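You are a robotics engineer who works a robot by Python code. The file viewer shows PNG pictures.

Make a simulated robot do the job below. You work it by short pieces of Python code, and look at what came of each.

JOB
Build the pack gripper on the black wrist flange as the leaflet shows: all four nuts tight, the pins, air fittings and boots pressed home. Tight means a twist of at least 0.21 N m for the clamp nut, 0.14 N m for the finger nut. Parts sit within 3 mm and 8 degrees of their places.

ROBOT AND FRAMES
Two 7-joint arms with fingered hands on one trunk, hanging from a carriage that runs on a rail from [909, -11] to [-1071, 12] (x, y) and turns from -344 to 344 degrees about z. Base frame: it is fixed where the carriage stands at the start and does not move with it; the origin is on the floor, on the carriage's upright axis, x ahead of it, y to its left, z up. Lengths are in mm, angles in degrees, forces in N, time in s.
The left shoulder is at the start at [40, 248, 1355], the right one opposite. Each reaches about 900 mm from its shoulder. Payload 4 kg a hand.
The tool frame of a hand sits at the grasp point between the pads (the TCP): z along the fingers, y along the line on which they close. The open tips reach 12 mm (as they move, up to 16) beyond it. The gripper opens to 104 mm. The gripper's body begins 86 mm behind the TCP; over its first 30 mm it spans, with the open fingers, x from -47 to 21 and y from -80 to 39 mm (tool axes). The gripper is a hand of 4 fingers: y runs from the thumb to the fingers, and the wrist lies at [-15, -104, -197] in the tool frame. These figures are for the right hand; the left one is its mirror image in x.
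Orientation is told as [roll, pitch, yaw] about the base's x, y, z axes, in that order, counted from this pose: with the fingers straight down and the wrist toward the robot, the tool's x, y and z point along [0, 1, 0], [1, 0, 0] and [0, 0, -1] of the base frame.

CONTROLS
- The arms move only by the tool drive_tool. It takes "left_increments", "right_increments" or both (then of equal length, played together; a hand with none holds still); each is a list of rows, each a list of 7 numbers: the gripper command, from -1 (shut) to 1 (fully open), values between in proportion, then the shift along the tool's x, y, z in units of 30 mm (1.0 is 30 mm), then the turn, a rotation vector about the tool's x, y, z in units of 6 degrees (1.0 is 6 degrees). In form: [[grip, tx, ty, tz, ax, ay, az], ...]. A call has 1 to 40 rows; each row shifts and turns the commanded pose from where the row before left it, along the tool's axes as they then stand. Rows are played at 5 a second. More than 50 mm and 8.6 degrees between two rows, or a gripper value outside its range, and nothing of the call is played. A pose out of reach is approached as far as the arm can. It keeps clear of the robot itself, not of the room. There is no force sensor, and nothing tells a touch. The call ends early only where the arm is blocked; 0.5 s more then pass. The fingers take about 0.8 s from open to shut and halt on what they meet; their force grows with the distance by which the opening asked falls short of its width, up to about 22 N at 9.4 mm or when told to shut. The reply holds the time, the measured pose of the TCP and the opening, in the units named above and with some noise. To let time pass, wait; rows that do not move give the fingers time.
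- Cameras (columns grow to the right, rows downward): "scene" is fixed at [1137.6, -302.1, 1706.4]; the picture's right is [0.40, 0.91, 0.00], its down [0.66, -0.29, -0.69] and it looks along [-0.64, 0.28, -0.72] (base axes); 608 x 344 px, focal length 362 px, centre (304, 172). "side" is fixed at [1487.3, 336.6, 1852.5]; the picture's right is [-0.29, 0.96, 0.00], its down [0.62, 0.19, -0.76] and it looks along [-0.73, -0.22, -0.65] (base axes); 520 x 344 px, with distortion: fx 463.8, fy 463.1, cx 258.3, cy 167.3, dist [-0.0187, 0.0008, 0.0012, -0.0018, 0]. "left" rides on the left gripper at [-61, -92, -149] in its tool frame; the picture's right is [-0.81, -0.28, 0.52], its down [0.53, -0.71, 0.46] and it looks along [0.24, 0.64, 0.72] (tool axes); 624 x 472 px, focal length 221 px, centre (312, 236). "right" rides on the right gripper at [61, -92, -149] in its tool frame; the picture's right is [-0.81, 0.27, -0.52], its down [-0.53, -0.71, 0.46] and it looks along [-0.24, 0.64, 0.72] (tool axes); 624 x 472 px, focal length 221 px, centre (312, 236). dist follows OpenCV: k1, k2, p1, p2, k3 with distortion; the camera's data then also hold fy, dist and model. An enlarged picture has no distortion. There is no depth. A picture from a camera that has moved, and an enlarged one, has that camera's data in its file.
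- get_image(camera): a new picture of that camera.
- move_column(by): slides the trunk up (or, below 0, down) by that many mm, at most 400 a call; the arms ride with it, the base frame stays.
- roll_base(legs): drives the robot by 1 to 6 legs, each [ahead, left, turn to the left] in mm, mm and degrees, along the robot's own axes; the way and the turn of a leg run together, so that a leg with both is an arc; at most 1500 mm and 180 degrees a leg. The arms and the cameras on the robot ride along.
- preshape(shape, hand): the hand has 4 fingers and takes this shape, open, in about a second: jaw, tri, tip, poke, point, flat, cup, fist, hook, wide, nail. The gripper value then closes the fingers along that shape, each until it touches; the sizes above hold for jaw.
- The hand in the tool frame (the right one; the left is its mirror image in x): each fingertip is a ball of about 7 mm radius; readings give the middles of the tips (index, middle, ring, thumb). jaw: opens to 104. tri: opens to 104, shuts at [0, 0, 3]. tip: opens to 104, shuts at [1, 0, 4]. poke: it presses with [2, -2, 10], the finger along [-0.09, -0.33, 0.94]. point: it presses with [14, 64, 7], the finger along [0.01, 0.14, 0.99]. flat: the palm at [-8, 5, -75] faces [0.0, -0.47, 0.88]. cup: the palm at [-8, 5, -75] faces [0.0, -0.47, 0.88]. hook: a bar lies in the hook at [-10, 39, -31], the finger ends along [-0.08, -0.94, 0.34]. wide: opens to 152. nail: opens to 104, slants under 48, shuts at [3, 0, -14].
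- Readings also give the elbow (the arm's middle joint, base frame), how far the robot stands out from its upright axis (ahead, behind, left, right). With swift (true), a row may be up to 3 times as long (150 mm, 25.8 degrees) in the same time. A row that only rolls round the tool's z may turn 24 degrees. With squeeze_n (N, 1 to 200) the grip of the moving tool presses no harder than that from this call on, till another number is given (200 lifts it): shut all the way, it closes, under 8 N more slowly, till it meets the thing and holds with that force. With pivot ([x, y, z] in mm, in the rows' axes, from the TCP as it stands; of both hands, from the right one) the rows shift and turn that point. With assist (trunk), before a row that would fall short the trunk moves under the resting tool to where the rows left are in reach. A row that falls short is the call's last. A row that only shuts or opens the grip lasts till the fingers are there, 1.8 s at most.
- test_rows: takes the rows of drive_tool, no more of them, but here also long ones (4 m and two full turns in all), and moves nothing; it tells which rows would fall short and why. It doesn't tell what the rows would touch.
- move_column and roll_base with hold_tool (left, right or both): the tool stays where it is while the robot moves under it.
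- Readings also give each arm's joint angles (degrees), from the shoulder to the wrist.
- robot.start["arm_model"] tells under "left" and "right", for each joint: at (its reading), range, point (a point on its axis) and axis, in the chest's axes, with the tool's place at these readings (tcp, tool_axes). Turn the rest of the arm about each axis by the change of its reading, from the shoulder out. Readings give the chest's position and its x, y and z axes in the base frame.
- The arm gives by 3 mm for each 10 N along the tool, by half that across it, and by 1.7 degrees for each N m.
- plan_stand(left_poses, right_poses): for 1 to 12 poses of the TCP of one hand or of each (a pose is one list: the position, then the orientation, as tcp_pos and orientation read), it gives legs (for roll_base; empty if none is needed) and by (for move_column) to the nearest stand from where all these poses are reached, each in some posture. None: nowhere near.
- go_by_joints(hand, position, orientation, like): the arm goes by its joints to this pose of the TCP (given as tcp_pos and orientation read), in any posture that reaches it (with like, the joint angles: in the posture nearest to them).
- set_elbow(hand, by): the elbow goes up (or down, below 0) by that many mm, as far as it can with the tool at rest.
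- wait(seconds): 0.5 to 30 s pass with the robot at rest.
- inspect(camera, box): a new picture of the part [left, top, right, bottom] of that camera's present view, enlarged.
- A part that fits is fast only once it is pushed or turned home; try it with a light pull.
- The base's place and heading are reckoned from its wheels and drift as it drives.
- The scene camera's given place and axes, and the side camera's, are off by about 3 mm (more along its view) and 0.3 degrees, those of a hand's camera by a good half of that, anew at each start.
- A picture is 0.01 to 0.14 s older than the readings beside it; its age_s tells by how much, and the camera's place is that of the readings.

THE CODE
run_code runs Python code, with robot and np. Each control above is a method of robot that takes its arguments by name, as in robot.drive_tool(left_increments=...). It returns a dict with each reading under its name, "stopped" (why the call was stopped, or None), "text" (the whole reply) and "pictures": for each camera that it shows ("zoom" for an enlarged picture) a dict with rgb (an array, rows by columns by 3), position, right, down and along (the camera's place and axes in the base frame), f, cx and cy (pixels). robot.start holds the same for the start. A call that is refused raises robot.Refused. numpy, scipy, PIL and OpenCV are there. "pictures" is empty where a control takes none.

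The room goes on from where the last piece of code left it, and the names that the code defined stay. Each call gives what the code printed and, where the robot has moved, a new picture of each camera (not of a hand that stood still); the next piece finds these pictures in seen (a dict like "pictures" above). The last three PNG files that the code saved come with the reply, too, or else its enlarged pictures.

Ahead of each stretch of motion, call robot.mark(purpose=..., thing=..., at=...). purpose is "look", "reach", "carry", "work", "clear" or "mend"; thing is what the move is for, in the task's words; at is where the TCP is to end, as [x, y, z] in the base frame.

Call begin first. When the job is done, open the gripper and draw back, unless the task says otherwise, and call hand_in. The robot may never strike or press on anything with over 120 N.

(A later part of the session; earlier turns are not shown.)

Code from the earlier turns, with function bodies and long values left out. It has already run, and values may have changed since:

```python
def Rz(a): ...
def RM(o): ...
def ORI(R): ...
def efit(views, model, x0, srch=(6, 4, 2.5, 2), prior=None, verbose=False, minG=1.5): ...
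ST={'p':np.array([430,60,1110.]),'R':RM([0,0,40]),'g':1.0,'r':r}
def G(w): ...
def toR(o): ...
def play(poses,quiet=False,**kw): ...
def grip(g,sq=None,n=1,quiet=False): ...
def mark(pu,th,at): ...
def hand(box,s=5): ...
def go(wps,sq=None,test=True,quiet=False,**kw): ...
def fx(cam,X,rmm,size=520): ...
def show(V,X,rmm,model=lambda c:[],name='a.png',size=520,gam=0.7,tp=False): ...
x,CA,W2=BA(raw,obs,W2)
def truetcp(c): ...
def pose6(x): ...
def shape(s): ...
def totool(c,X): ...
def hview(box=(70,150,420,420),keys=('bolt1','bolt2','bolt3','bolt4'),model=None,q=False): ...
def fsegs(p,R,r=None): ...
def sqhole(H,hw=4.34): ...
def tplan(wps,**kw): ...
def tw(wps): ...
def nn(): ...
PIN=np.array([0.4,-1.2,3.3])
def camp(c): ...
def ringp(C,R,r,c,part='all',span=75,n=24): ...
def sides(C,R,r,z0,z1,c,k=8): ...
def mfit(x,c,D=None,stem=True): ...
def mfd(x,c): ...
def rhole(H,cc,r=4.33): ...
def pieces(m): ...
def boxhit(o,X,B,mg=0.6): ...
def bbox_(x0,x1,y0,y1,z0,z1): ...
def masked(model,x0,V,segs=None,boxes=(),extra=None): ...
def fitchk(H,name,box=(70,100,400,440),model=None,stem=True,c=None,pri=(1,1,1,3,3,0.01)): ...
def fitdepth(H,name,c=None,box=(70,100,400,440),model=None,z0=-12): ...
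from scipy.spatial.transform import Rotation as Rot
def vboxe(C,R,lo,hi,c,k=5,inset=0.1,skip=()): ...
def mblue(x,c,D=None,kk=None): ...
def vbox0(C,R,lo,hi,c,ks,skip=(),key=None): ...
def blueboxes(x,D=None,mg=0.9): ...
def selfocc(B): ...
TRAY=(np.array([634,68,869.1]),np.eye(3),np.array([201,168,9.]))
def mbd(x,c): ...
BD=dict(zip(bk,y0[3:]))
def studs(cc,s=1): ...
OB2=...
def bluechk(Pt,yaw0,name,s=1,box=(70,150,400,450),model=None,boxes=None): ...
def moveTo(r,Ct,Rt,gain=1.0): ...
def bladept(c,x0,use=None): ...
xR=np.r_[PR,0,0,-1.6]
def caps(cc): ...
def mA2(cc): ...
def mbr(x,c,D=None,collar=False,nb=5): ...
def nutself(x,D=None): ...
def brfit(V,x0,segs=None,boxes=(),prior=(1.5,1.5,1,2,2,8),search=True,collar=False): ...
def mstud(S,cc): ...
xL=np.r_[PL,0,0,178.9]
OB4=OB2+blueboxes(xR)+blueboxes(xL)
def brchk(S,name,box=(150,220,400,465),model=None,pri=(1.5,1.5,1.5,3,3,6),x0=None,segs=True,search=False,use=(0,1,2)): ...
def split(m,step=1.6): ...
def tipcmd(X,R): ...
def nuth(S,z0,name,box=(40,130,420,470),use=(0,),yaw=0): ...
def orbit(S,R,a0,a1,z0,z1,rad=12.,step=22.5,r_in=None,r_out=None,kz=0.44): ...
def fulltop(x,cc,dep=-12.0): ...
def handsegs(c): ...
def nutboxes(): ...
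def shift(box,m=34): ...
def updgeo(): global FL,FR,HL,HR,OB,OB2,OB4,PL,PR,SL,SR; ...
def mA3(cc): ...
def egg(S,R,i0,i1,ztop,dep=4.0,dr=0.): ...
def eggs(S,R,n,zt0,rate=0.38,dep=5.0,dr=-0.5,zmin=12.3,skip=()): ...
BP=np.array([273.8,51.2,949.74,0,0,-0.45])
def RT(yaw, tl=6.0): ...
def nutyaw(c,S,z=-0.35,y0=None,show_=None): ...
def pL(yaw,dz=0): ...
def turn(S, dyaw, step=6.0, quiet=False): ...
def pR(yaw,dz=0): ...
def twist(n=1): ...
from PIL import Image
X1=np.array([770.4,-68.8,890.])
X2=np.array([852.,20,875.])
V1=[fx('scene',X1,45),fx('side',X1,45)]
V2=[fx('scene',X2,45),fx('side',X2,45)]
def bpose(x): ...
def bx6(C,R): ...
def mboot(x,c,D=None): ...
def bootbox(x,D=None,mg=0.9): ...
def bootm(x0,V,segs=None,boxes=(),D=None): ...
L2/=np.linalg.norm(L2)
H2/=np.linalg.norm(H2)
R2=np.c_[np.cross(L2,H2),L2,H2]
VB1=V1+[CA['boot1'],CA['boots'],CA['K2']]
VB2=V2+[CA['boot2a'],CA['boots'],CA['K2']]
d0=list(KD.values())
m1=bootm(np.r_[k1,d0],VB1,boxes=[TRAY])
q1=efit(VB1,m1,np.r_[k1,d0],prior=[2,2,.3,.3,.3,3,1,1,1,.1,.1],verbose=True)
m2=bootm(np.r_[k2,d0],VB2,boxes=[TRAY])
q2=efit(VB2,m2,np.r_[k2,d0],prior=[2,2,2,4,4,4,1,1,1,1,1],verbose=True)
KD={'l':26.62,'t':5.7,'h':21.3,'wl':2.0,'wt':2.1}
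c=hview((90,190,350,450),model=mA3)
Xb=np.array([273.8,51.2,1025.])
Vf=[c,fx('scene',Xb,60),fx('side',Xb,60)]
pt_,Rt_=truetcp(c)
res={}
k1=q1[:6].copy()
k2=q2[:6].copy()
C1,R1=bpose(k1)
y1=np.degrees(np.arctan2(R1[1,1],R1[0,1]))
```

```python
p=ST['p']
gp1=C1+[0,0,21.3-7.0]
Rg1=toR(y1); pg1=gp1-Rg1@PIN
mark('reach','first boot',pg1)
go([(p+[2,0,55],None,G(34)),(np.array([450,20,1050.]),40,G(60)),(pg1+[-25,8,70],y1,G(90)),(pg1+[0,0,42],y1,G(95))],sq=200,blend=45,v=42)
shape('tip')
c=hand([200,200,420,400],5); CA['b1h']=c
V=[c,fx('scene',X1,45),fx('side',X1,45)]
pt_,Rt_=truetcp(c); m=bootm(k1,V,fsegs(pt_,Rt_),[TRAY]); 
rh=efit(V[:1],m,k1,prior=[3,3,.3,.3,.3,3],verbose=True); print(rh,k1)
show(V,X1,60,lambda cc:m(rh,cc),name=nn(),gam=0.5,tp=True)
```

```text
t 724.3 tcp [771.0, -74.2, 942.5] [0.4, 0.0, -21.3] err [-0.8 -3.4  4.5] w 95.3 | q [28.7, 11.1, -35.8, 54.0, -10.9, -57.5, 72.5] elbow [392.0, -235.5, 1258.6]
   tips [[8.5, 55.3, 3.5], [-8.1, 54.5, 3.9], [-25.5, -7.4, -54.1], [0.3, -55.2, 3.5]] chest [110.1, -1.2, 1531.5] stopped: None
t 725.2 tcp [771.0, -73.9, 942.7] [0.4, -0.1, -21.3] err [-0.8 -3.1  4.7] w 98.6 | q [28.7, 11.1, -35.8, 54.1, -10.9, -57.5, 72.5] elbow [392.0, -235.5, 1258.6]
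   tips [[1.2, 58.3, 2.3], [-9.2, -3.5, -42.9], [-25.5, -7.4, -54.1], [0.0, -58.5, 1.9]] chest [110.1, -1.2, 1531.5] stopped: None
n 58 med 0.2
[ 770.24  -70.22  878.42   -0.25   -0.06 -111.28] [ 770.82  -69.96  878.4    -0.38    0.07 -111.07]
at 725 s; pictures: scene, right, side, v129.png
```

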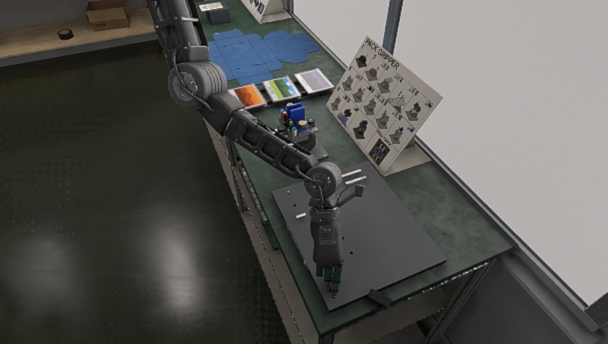

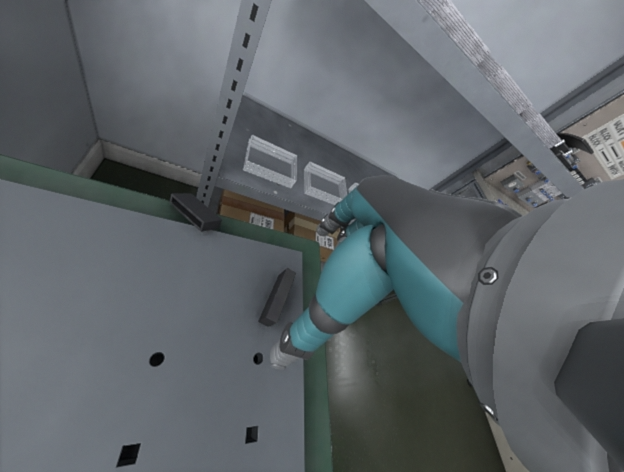

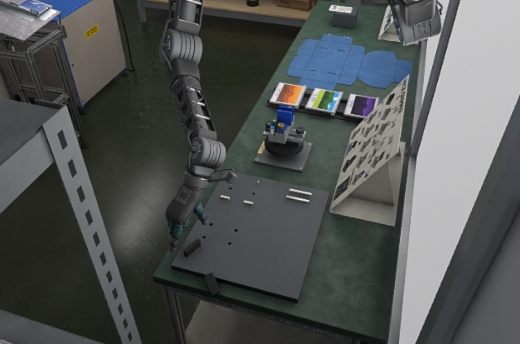

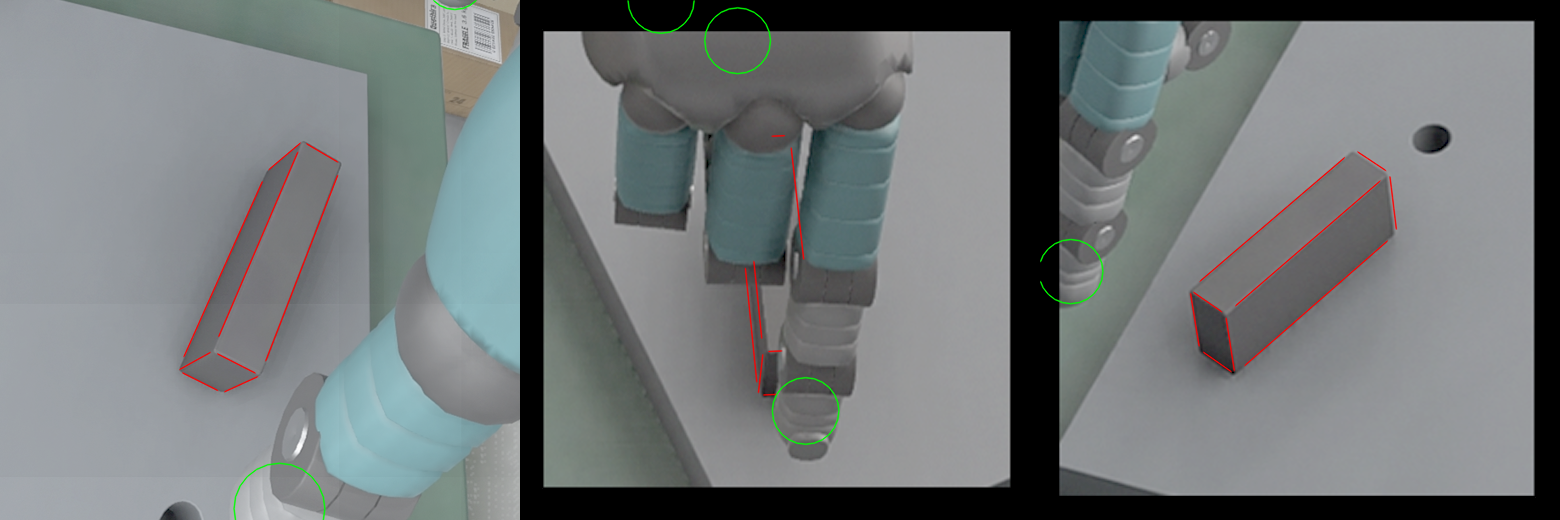

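```python
CA['b2h']=hand([140,160,260,260],6); CA['rack1']=hand([0,0,624,300],2)
Image.fromarray(CA['rack1']['rgb']).save(nn())
kk=rh.copy(); C1,R1=bpose(kk); PW=np.array([0.6,-0.3,3.0])
gp1=C1+[0,0,21.3-7.3]; Rg1=toR(y1)
pt_,Rt_=truetcp(c); of=pt_-ST['p']; print('off',of,'rot',np.degrees(Rot.from_matrix(Rt_@ST['R'].T).as_rotvec()))
pg1=gp1-Rg1@PW-of
go([(pg1+[0,0,20],None,G(72)),(pg1+[0,0,1],None,G(66))],sq=200,v=16,blend=10)
c=hand([230,200,400,370],6); pt_,Rt_=truetcp(c); m=bootm(kk,[c],fsegs(pt_,Rt_),[TRAY])
rh2=efit([c],m,kk,prior=[2,2,.2,.3,.3,1],verbose=True); C_,R_=bpose(rh2); print(rh2,'grip point in tool',totool(c,C_+[0,0,14]),'axis',Rt_.T@R_[:,1])
V=[c,fx('scene',X1,55),fx('side',X1,55)]
show(V,X1,50,lambda cc:m(rh2,cc) if cc is c else [],name=nn(),gam=0.5,tp=True)
```

```text
off [ 0.36 -2.44  4.79] rot [ 0.35 -0.27 -0.16]
t 726.7 tcp [770.9, -70.7, 894.7] [0.4, -0.1, -21.3] err [ 1.  -2.3  3.1] w 62.4 | q [32.7, 5.8, -36.9, 37.1, -15.0, -47.5, 77.6] elbow [406.7, -198.5, 1272.9]
   tips [[0.1, 37.4, 3.9], [-9.0, -4.2, -47.6], [-24.9, -7.5, -55.3], [-0.1, -37.6, 3.1]] chest [110.1, -1.2, 1531.6] stopped: None
n 38 med 0.12
[ 770.66  -70.62  878.45   -0.29   -0.2  -111.04] grip point in tool [-1.15 -0.92  3.56] axis [0. 1. 0.]
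at 727 s; pictures: scene, right, side, v130.png, v131.png
```

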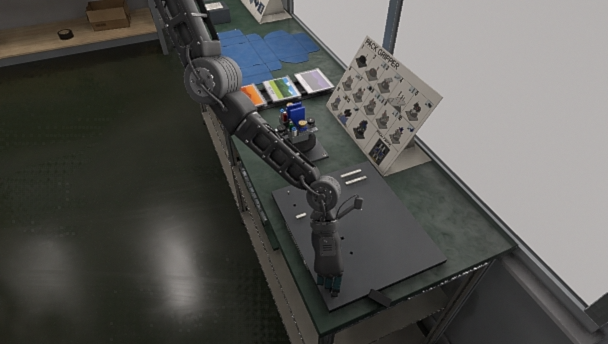

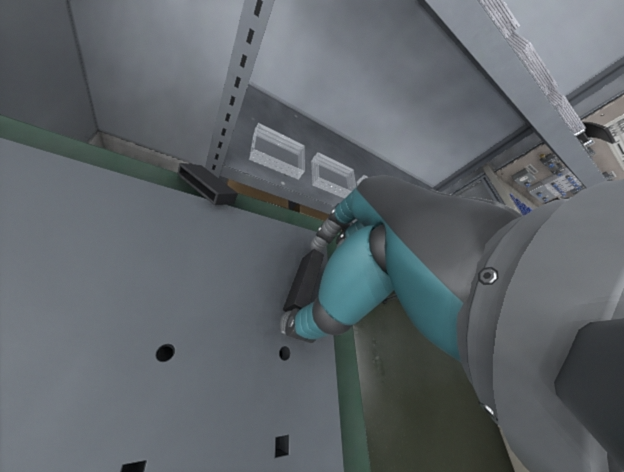

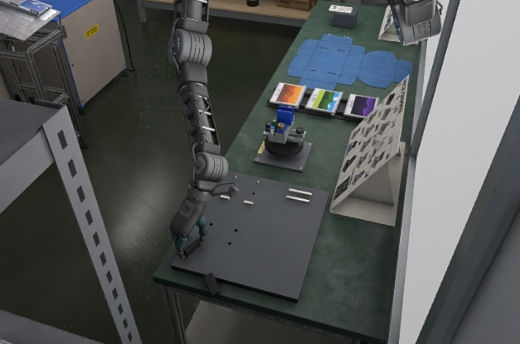

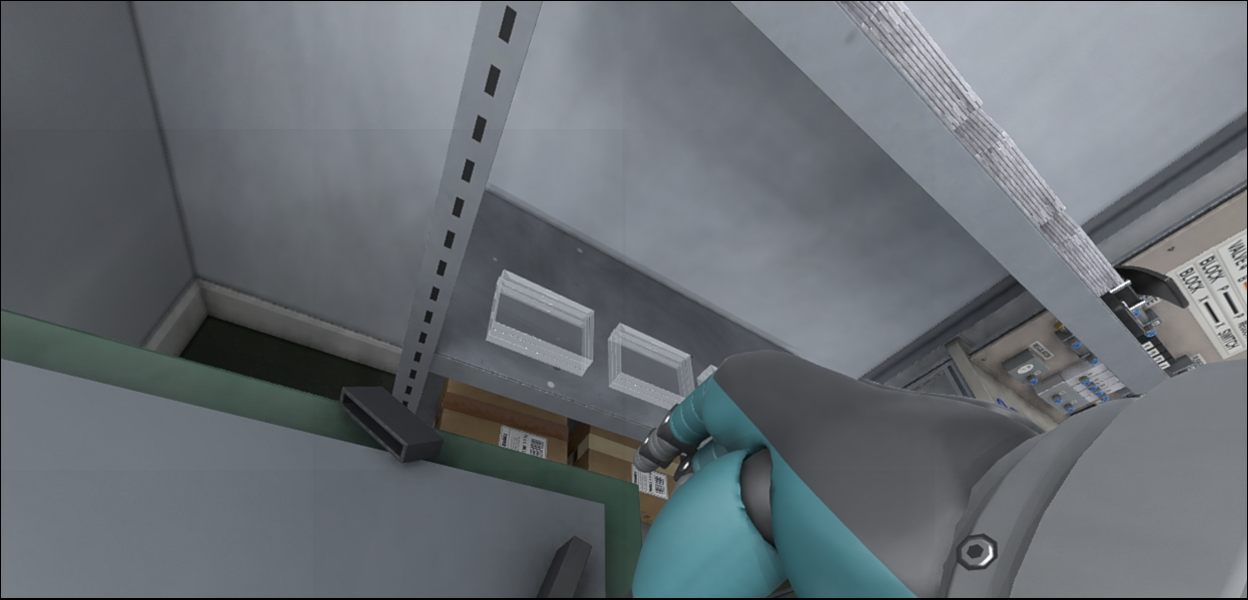

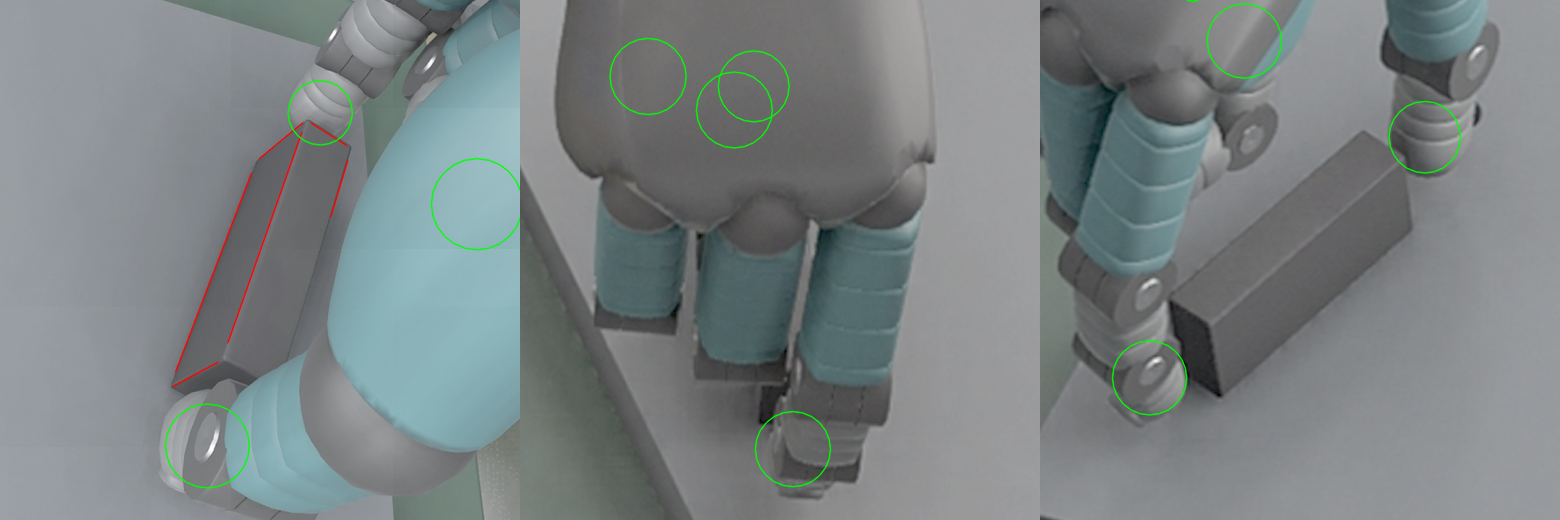

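```python
CA['b2i']=hand([150,135,270,235],6); CA['rack2']=hand([0,0,624,300],2)
go([(ST['p']+ST['R']@np.array([-1.3,-0.6,0]),None,G(62))],quiet=True)
grip(-1,14,n=2)
mark('carry','first boot',[286.6,51,1036])
go([(ST['p']+[0,0,26],None,None)],v=10)
c=hand([230,200,400,370],6); pt_,Rt_=truetcp(c)
x0=bx6(pt_+Rt_@np.array([0.2,-0.3,3.56+14]),R_)
V=[c,fx('scene',x0[:3]+[0,0,10],55),fx('side',x0[:3]+[0,0,10],55)]
m=bootm(x0,[c],fsegs(pt_,Rt_)); rh3=efit([c],m,x0,prior=[1.5,1.5,1.5,2,4,2],verbose=True); C_,R_=bpose(rh3)
print(rh3,'mouth in tool',totool(c,C_),'axes',(Rt_.T@R_).round(3))
show(V,C_+[0,0,10],50,lambda cc:m(rh3,cc) if cc is c else [],name=nn(),gam=0.5,tp=True)
```

```text
t 728.6 tcp [770.3, -72.4, 894.7] [0.5, -0.2, -21.3] err [ 1.4 -3.   3.1] w 47.6 | q [32.1, 6.2, -36.8, 38.2, -14.9, -47.9, 77.4] elbow [401.3, -202.5, 1267.5]
   tips [[0.2, 29.4, 4.4], [-8.4, -3.6, -49.9], [-25.8, -6.7, -59.0], [0.0, -33.3, 3.1]] chest [110.1, -1.2, 1531.5] stopped: None
t 729.9 tcp [770.1, -72.2, 921.2] [0.5, -0.2, -21.3] err [ 1.2 -2.8  3.6] w 46.9 | q [30.0, 9.8, -37.8, 48.2, -11.6, -53.8, 75.3] elbow [395.5, -223.2, 1262.9]
   tips [[0.2, 29.4, 4.4], [-8.7, -2.8, -59.3], [-24.8, -5.6, -65.1], [0.0, -33.3, 3.1]] chest [110.5, -1.4, 1530.6] stopped: None
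n 36 med 0.14
[ 770.21  -71.06  904.42   -1.07    0.63 -111.33] mouth in tool [ 0.91 -0.75 16.73] axes [[-1.   -0.    0.02]
 [-0.    1.    0.02]
 [-0.02  0.02 -1.  ]]
at 730 s; pictures: scene, right, side, v132.png
```

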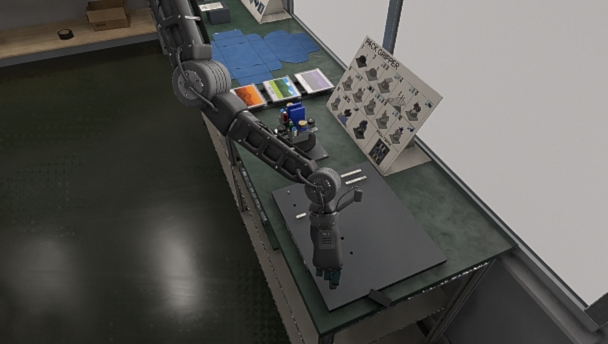

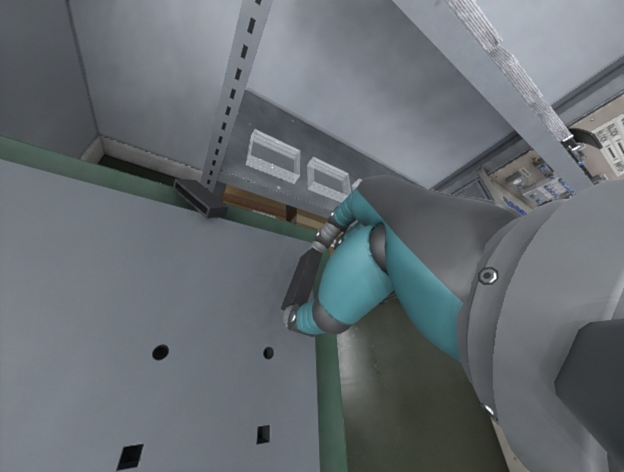

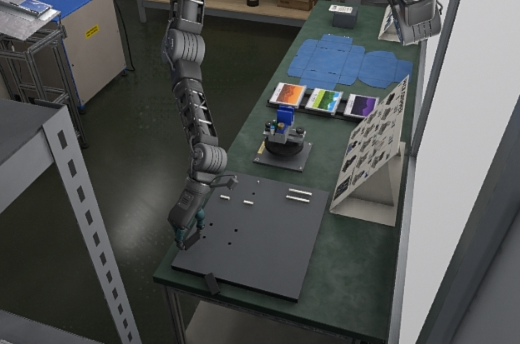

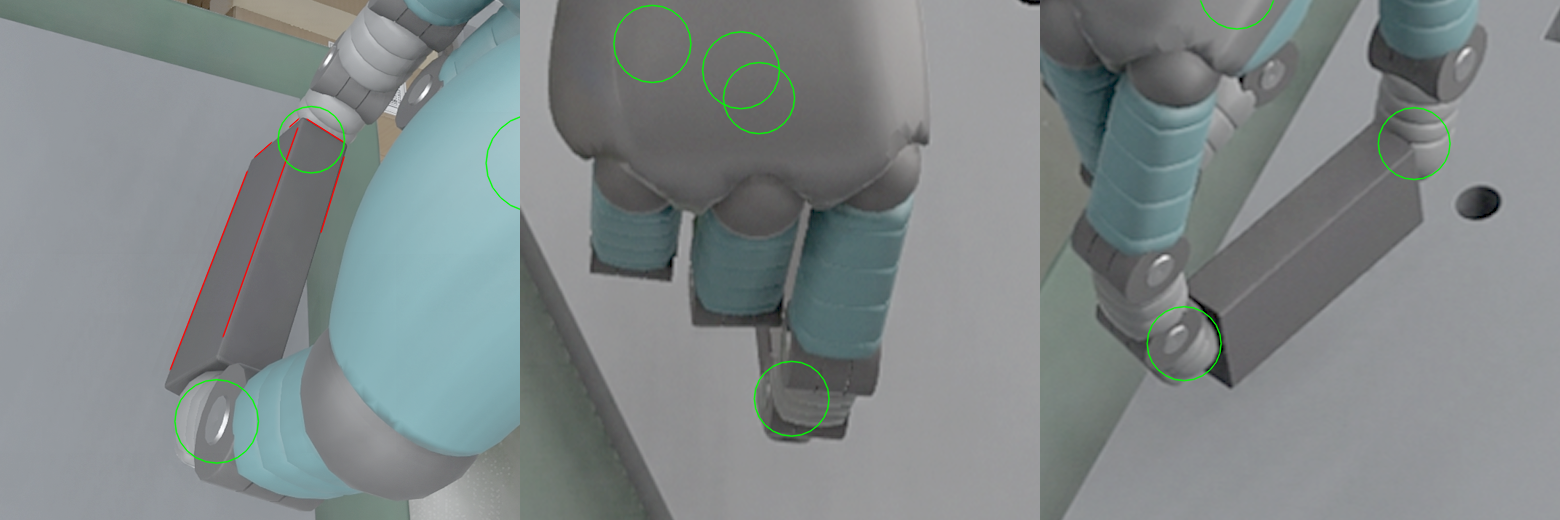

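```python
ch=Vf[0]; Vf=[ch,fx('scene',Xb,60),fx('side',Xb,60)]
pth,Rth=truetcp(ch)
out={}
for nm,x0,xo in (('R',res['R'][0],res['L'][0]),('L',res['L'][0],res['R'][0])):
    mdh=res[nm][1]
    mdf=masked(mblue,x0,Vf[1:],None,list(OB2)+nutboxes()+blueboxes(xo),extra=selfocc(blueboxes(x0)))
    md=(lambda a,b:(lambda x,cc:a(x,cc) if np.linalg.norm(camp(cc)-camp(ch))<5 else b(x,cc)))(mdh,mdf)
    r=efit(Vf,md,x0,prior=[1,1,.3,1,1,2],verbose=True); out[nm]=(r,md)
    C,R=pose6(r); print(nm,r,'blade top centre',C+R@[-BD['a']-BD['t']/2,0,BD['h']])
show(Vf,Xb,55,lambda cc:out['R'][1](out['R'][0],cc)+out['L'][1](out['L'][0],cc),name=nn(),size=520)
```

```text
n 236 med 0.41
R [302.04  51.29 991.76   0.09  -0.18   0.5 ] blade top centre [ 286.65   51.08 1041.88]
n 180 med 0.45
L [245.67  51.09 991.76  -0.54   0.17 179.15] blade top centre [ 261.06   51.33 1041.89]
at 730 s; pictures: v133.png
```

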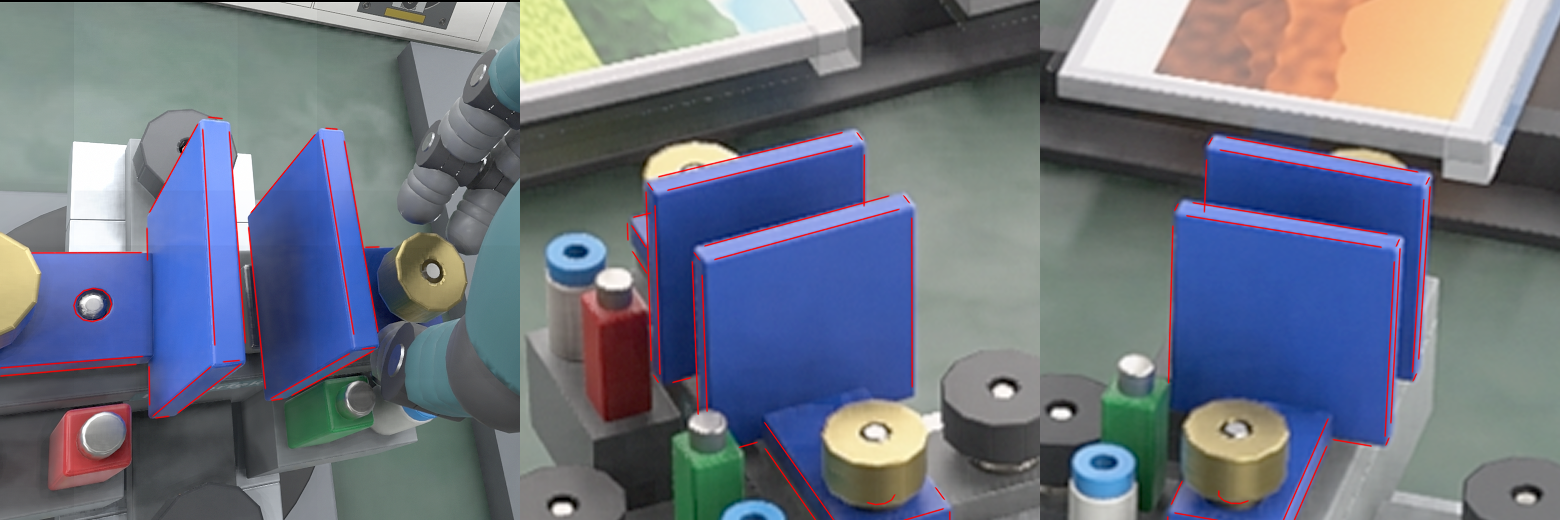

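```python
xR=out['R'][0];xL=out['L'][0]
TR=np.array([286.7,51.1,1041.9]);RTR=Rz(0.35); TL=np.array([261.0,51.25,1041.9]);RTL=Rz(-0.8)
fbk=totool(c,C_);Rik=Rt_.T@R_   # boot in the tool
Rc=RTR@Rik.T; offA=np.array([1.0,-0.5,1.0])
ph=TR+[0,0,7]-Rc@fbk-offA; print(ph,ORI(Rc))
mark('carry','first boot',ph-[0,0,24])
p=ST['p']
go([(p+[-25,8,60],None,None),(np.array([420,35,1090.]),72,None),(ph+[0,0,22],Rc,None),(ph,Rc,None)],sq=14,blend=50,v=40)
def mA4(cc):
    f=masked(lambda x,q:fulltop(BP,q),None,[cc],handsegs(cc),OB4+nutboxes()+EXB)
    return f(None,cc)
def bootchk(T_,RT_,box=(100,180,400,440),boxes=(),prior=(1.5,1.5,1.5,2,3,2),fixedonly=False,sz=520):
    global EXB
    pr,Rr=np.array(ST['r']['right_tcp_pos']),RM(ST['r']['right_orientation'])
    EXB=bootbox(bx6(pr+Rr@fbk,Rr@Rik),mg=-2)+list(boxes)
    c=hview(box,model=mA4); pt_,Rt_=truetcp(c)
    x0=bx6(pt_+Rt_@fbk,Rt_@Rik); X=T_+[0,0,4]
    V=[c,fx('scene',X,55),fx('side',X,55)]
    m=bootm(x0,V,fsegs(pt_,Rt_),list(boxes)+blueboxes(xR)+blueboxes(xL))
    r=efit(V,m,x0,prior=prior); r2=efit(V[1:],m,r,prior=prior)
    for q in(r,r2):
        C,R=bpose(q); print('mouth rel blade top',RT_.T@(C-T_),'rot',Rot.from_matrix(RT_.T@R).as_rotvec(degrees=True),'in tool',Rt_.T@(C-pt_))
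    print('tcp-cmd',pt_-ST['p'])
    bl=masked(mblue,xR if T_ is TR else xL,V,fsegs(pt_,Rt_),bootbox(r),extra=selfocc(blueboxes(xR)+blueboxes(xL)))
    show(V,X,44,lambda cc:m(r,cc)+bl(xR if T_ is TR else xL,cc),name=nn(),gam=0.55,size=sz)
    return c,r
c,rb=bootchk(TR,RTR)
```

```text
[ 286.87   52.01 1064.62] [ 0.9  -1.18 90.41]
t 734.2 tcp [285.7, 52.0, 1065.9] [0.7, -1.1, 89.9] err [-1.2 -0.   1.3] w 46.8 | q [10.6, 42.4, -74.9, 131.5, 18.8, -54.0, 3.9] elbow [313.1, -410.2, 1279.1]
   tips [[0.2, 29.4, 4.4], [-8.7, -2.8, -59.3], [-24.8, -5.6, -65.1], [1.0, -32.2, 2.9]] chest [110.5, -1.4, 1530.2] stopped: None
hview [-0.67 -1.21 -0.47  0.1  -0.01  0.06] ['bolt1', 'bolt3'] 0.28
mouth rel blade top [-2.88 -1.43  8.34] rot [ 0.15  0.35 -0.1 ] in tool [ 1.19 -1.07 15.94]
mouth rel blade top [-2.29 -1.12  8.59] rot [ 0.07 -1.01  0.9 ] in tool [ 0.6  -0.75 15.69]
tcp-cmd [-1.65 -1.62  1.56]
at 734 s; pictures: scene, right, side, v134.png
```

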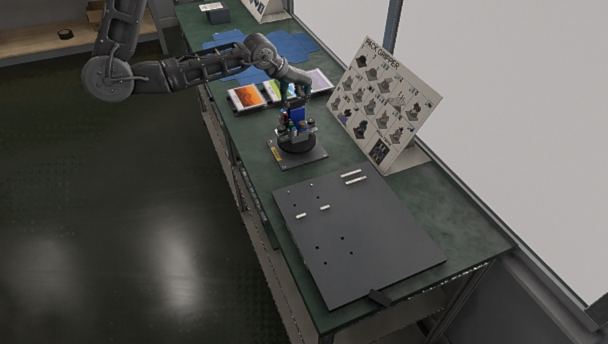

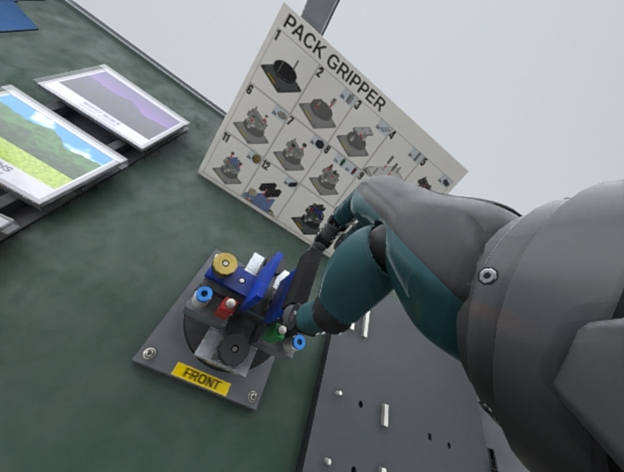

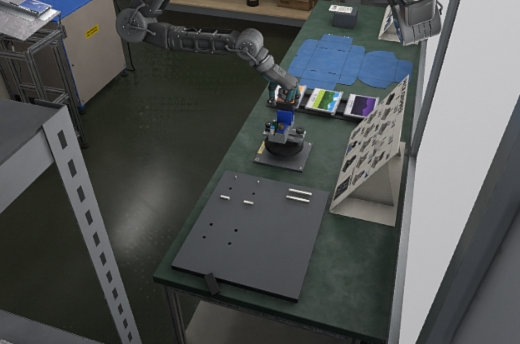

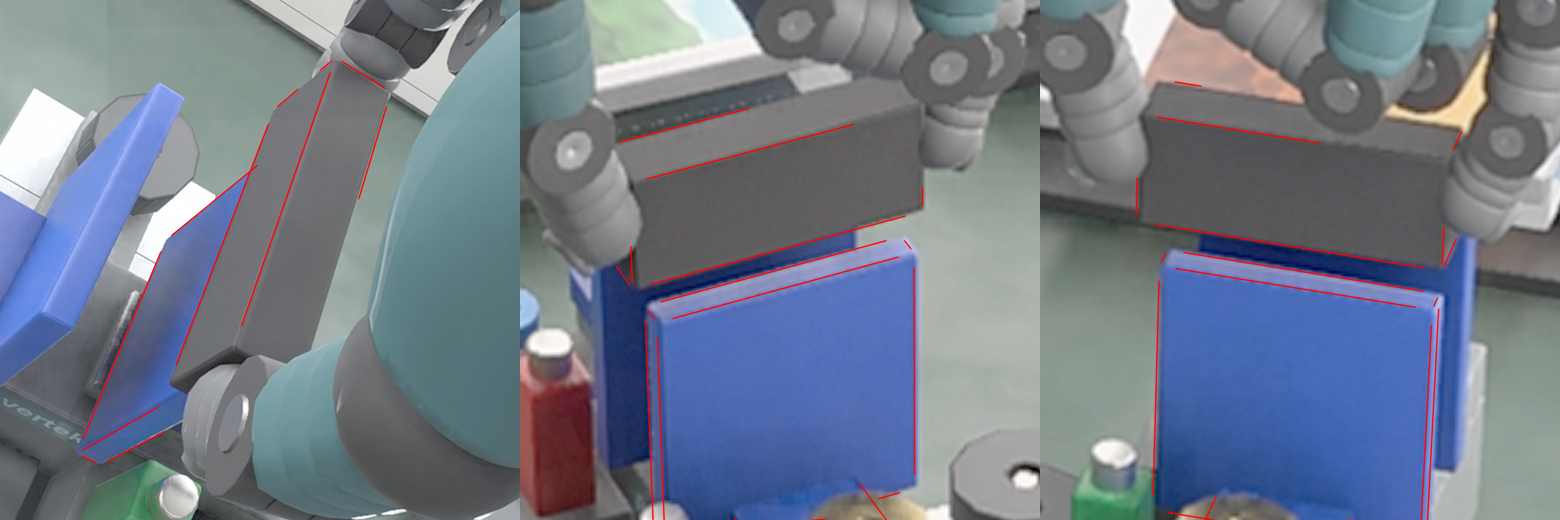

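```python
C_,R_=bpose(rb); pt_,Rt_=truetcp(c); fbk=Rt_.T@(C_-pt_); Rik=Rt_.T@R_
go([(ST['p']+[2.6,1.35,-6.0],None,None)],v=5)
c,rb=bootchk(TR,RTR,prior=(1,1,1,1,2,1))
```

```text
t 735.1 tcp [290.1, 53.3, 1059.1] [0.7, -1.1, 89.9] err [ 0.6 -0.1  0.5] w 46.8 | q [10.9, 41.9, -74.9, 129.9, 19.4, -53.2, 3.4] elbow [312.6, -405.2, 1275.4]
   tips [[0.2, 29.4, 4.4], [-8.7, -2.8, -59.3], [-24.8, -5.6, -65.1], [1.0, -32.2, 2.9]] chest [110.5, -1.4, 1530.2] stopped: None
hview [-1.4  -0.9  -0.48  0.08  0.    0.05] ['bolt1', 'bolt3'] 0.31
mouth rel blade top [1.4  0.97 1.46] rot [ 0.06  0.36 -0.17] in tool [ 1.18 -1.12 15.99]
mouth rel blade top [1.62 1.53 1.52] rot [-0.02 -0.7   0.56] in tool [ 0.97 -0.56 15.93]
tcp-cmd [ 0.   -0.48  0.73]
at 735 s; pictures: scene, right, side, v135.png
```

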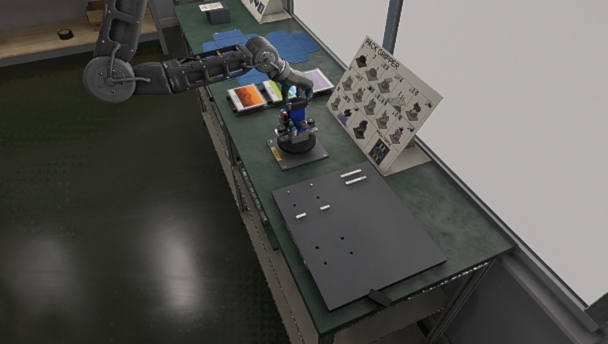

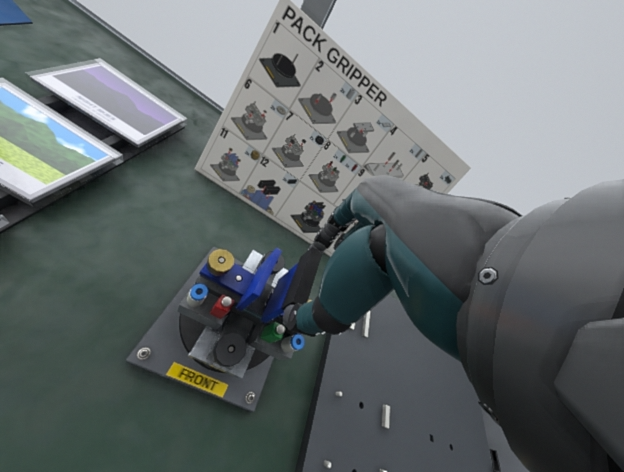

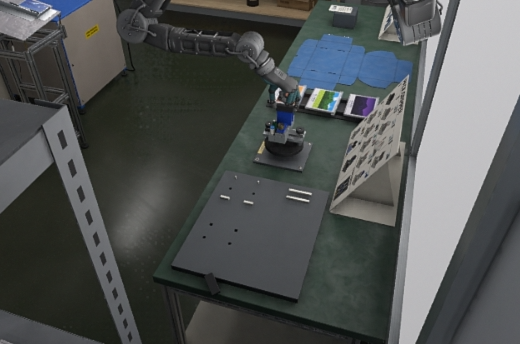

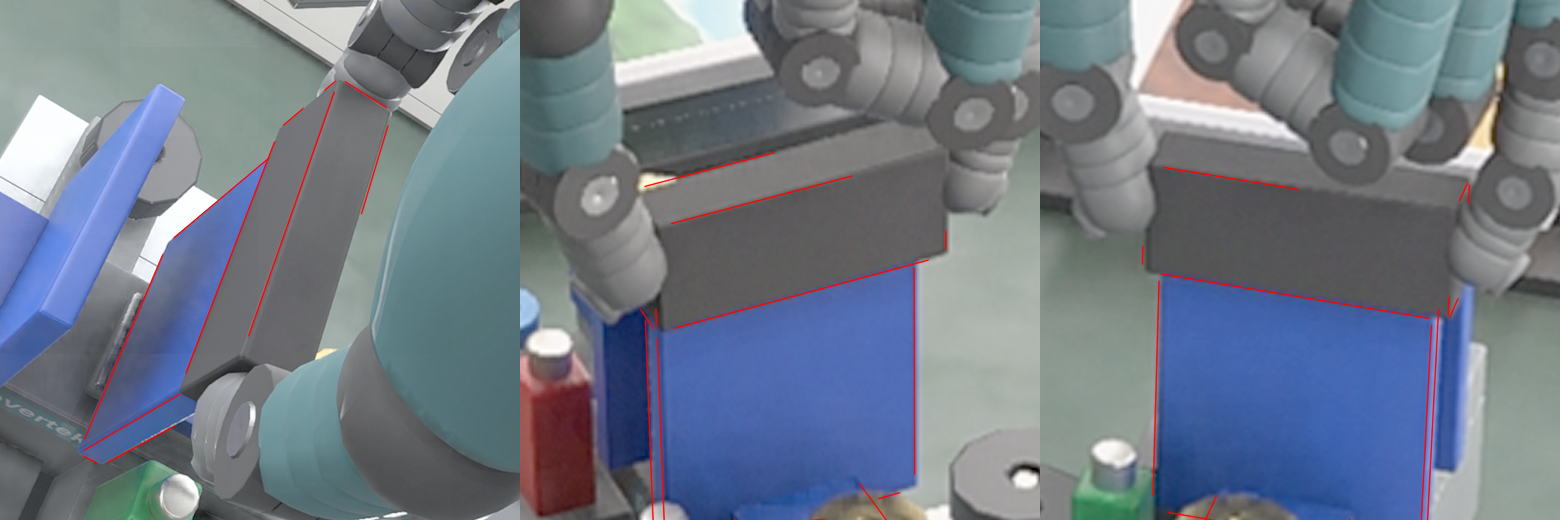

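```python
go([(ST['p']+[-0.8,-0.7,-0.4],None,None)],v=5)
c,rb=bootchk(TR,RTR,prior=(1,1,1,1,2,1))
```

```text
t 735.7 tcp [288.7, 53.1, 1059.8] [0.8, -1.1, 89.9] err [0.  0.4 1.6] w 46.8 | q [10.7, 42.0, -74.9, 130.0, 19.1, -53.1, 3.5] elbow [310.9, -409.3, 1276.6]
   tips [[0.2, 29.4, 4.4], [-8.7, -2.8, -59.3], [-24.8, -5.6, -65.1], [1.0, -32.2, 2.9]] chest [110.5, -1.4, 1530.2] stopped: None
hview [-1.23 -0.33 -0.7   0.09 -0.01  0.08] ['bolt1', 'bolt3'] 0.26
mouth rel blade top [0.06 0.78 1.44] rot [-0.    0.36 -0.18] in tool [ 1.16 -1.04 16.06]
mouth rel blade top [0.08 1.18 1.37] rot [-0.09 -0.6   0.63] in tool [ 1.14 -0.64 16.14]
tcp-cmd [-0.55 -0.08  1.18]
at 736 s; pictures: scene, side, v136.png
```

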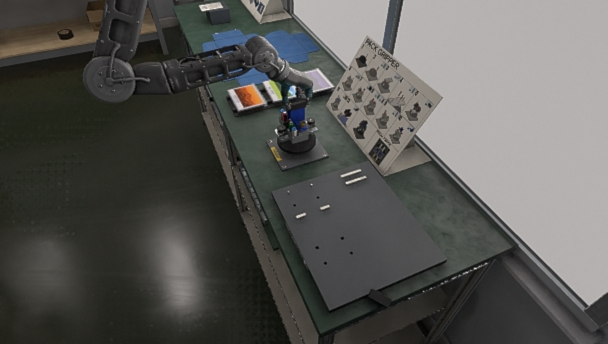

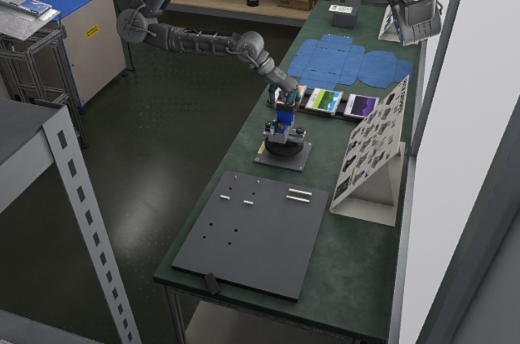

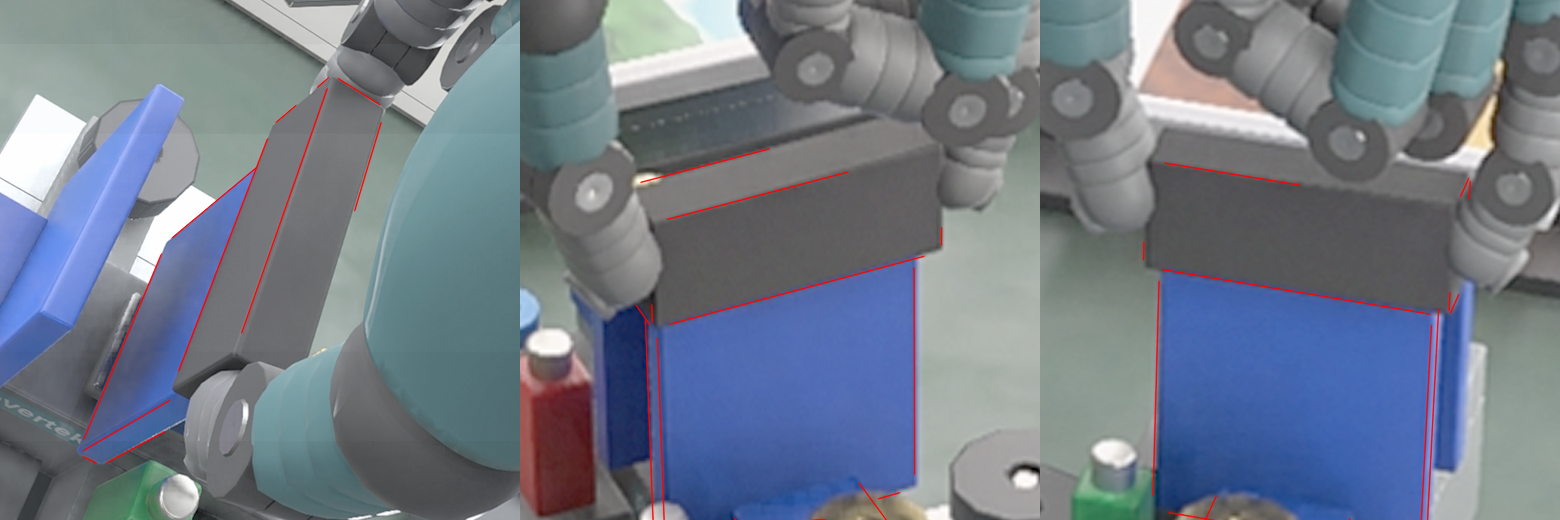

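```python
p=ST['p']; play([(p+[0,-0.6,-0.8],ST['R'],-1),(p+[0,-0.7,-2.6],ST['R'],-1),(p+[0,-0.7,-5],ST['R'],-1)])
c,rb=bootchk(TR,RTR,prior=(1,1,1.5,1,2,1))
```

```text
t 736.6 tcp [289.9, 54.0, 1054.9] [0.8, -1.1, 89.9] err [1.2 2.  1.7] w 42.9 | q [10.7, 42.0, -75.0, 129.3, 19.1, -52.4, 3.3] elbow [310.9, -409.3, 1276.6]
   tips [[0.7, 26.6, 3.9], [-8.7, -2.8, -59.3], [-24.9, -3.7, -64.8], [0.4, -30.3, 2.6]] chest [110.5, -1.4, 1530.2] stopped: None
hview [-0.58 -1.28 -0.34  0.1  -0.01  0.1 ] ['bolt1', 'bolt3'] 0.27
mouth rel blade top [ 0.34  0.2  -2.78] rot [ 0.24  1.6  -0.28] in tool [ 1.74 -1.07 15.81]
mouth rel blade top [ 0.11  1.98 -3.01] rot [ 0.33  1.17 -0.17] in tool [ 1.97  0.71 16.08]
tcp-cmd [0.34 0.08 1.7 ]
at 737 s; pictures: scene, right, side, v137.png
```

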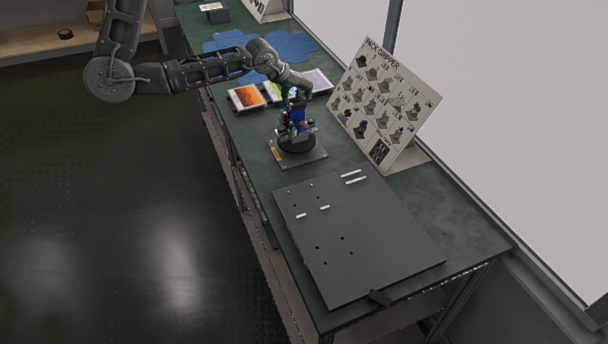

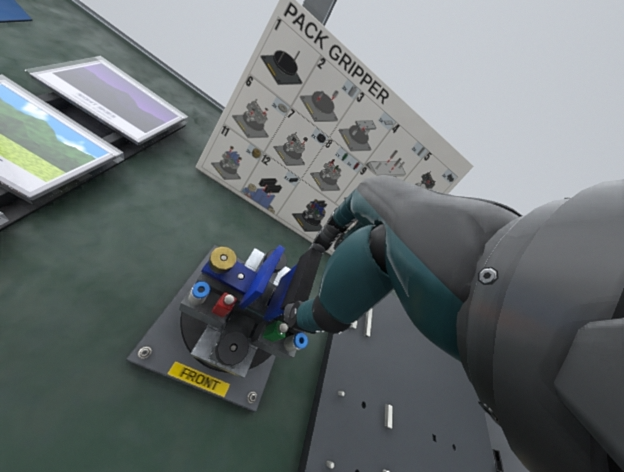

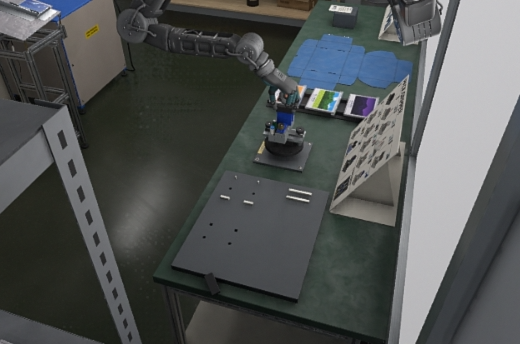

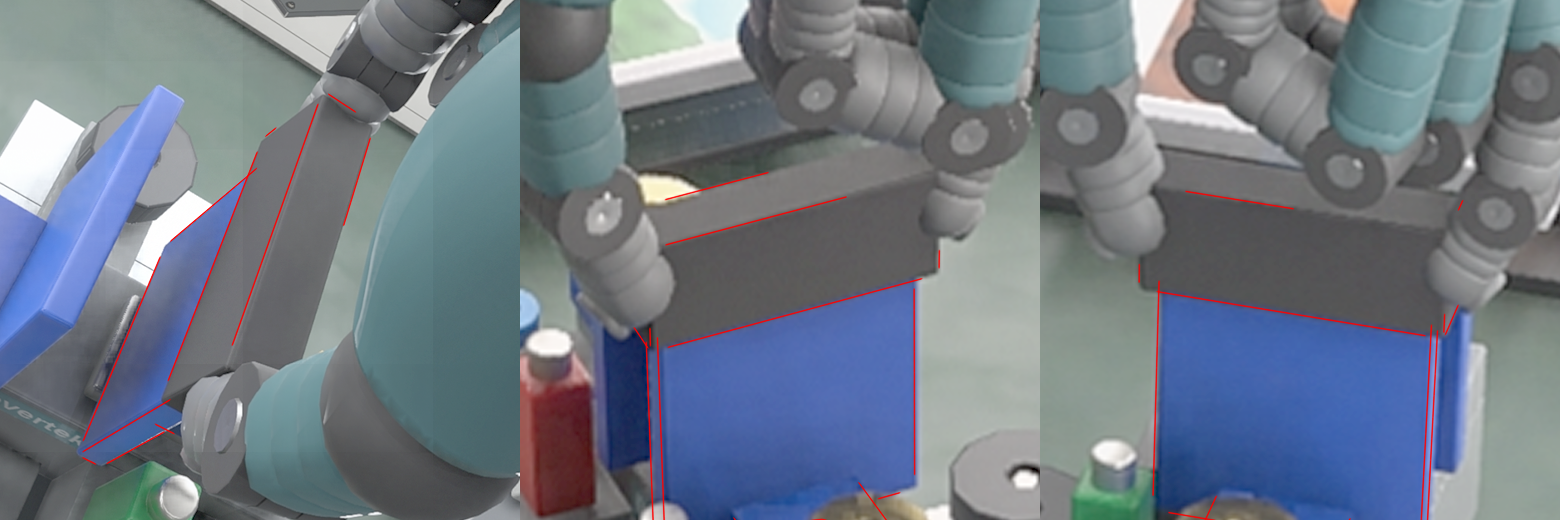

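```python
p=ST['p']; play([(p+[-0.3,-0.3,-2],ST['R'],-1),(p+[-0.5,-0.5,-5],ST['R'],-1),(p+[-0.5,-0.5,-8],ST['R'],-1)],squeeze_n=7)
c,rb=bootchk(TR,RTR,prior=(1,1,2.5,1,2,1))
```

```text
t 737.5 tcp [288.0, 51.8, 1047.0] [0.8, -1.2, 89.9] err [-0.2  0.3  1.8] w 42.4 | q [10.2, 42.0, -75.3, 128.2, 18.6, -51.1, 3.1] elbow [308.9, -408.7, 1272.9]
   tips [[0.5, 28.5, 4.0], [-8.7, -2.8, -59.3], [-24.9, -3.7, -64.8], [0.4, -30.3, 2.6]] chest [110.6, -1.2, 1530.2] stopped: None
hview [-0.62 -0.52  0.22  0.05 -0.05  0.07] ['bolt1', 'bolt3'] 0.33
mouth rel blade top [ -0.17  -0.59 -10.37] rot [ 0.38 -0.45 -0.39] in tool [ 1.2  -1.13 15.7 ]
mouth rel blade top [ -0.08   0.12 -10.34] rot [ 0.28 -0.73 -0.23] in tool [ 1.11 -0.42 15.69]
tcp-cmd [-0.23 -0.16  2.02]
at 738 s; pictures: scene, right, side, v138.png
```

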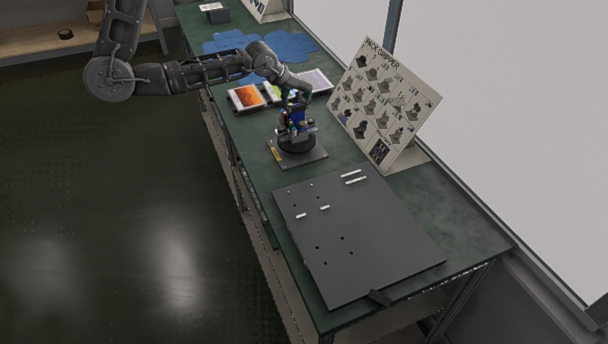

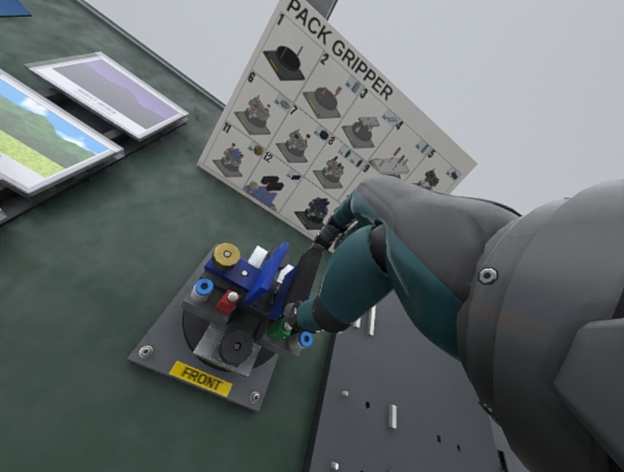

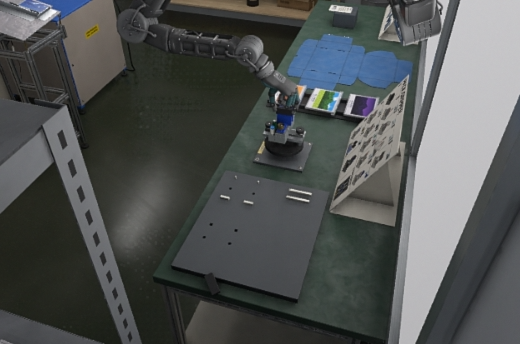

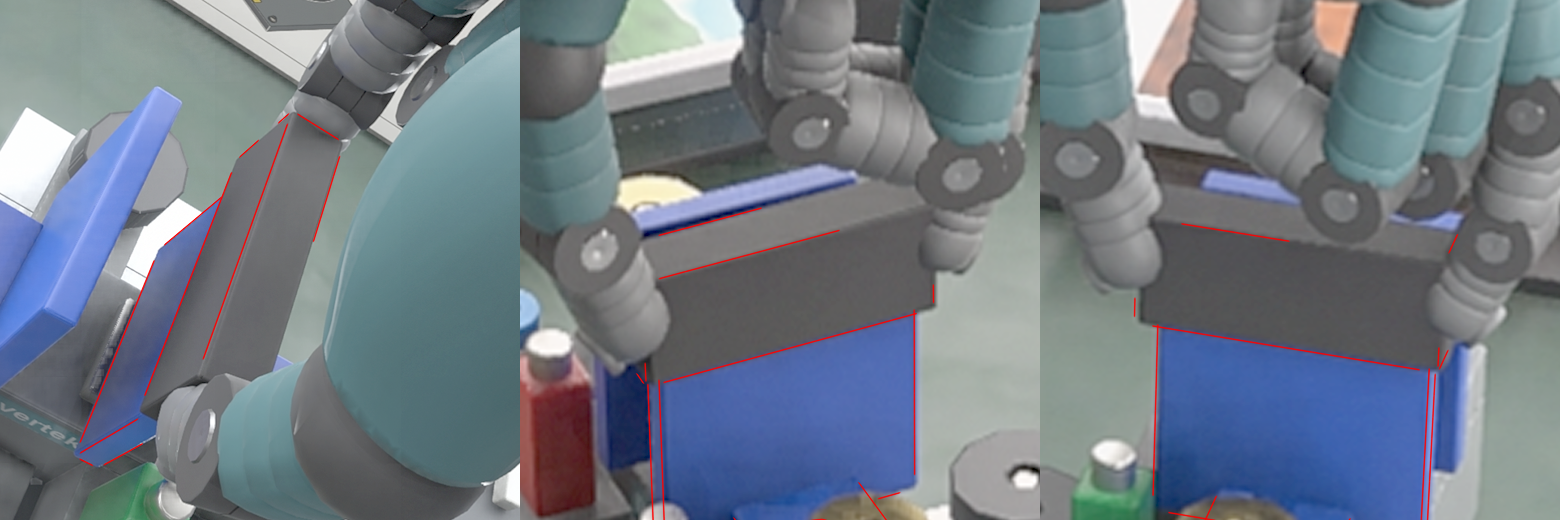

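```python
mark('work','first boot',ST['p']-[0,0,12])
p=ST['p']; play([(p+[0,0.1,-3],ST['R'],-1),(p+[0,0.2,-6],ST['R'],-1),(p+[0,0.2,-9],ST['R'],-1)],squeeze_n=10)
c,rb=bootchk(TR,RTR,prior=(1,1,2.5,1,2,1))
```

```text
t 738.4 tcp [288.7, 53.2, 1038.7] [0.7, -1.1, 89.9] err [0.5 1.5 2.5] w 42.1 | q [9.9, 41.5, -75.5, 126.7, 18.3, -50.0, 2.8] elbow [308.0, -405.4, 1275.8]
   tips [[-0.3, 27.6, 3.6], [-8.7, -2.8, -59.3], [-24.9, -3.7, -64.8], [0.4, -30.3, 2.6]] chest [110.6, -1.4, 1530.3] stopped: None
hview [-0.21 -1.37 -0.36  0.11 -0.02  0.06] ['bolt1', 'bolt3'] 0.35
mouth rel blade top [  0.14  -0.13 -18.51] rot [ 0.16  0.01 -0.37] in tool [ 0.77 -1.5  15.28]
mouth rel blade top [  0.07   0.39 -18.63] rot [ 0.13 -0.41 -0.19] in tool [ 0.85 -0.98 15.41]
tcp-cmd [-0.36  0.47  2.47]
at 738 s; pictures: scene, right, side, v139.png
```

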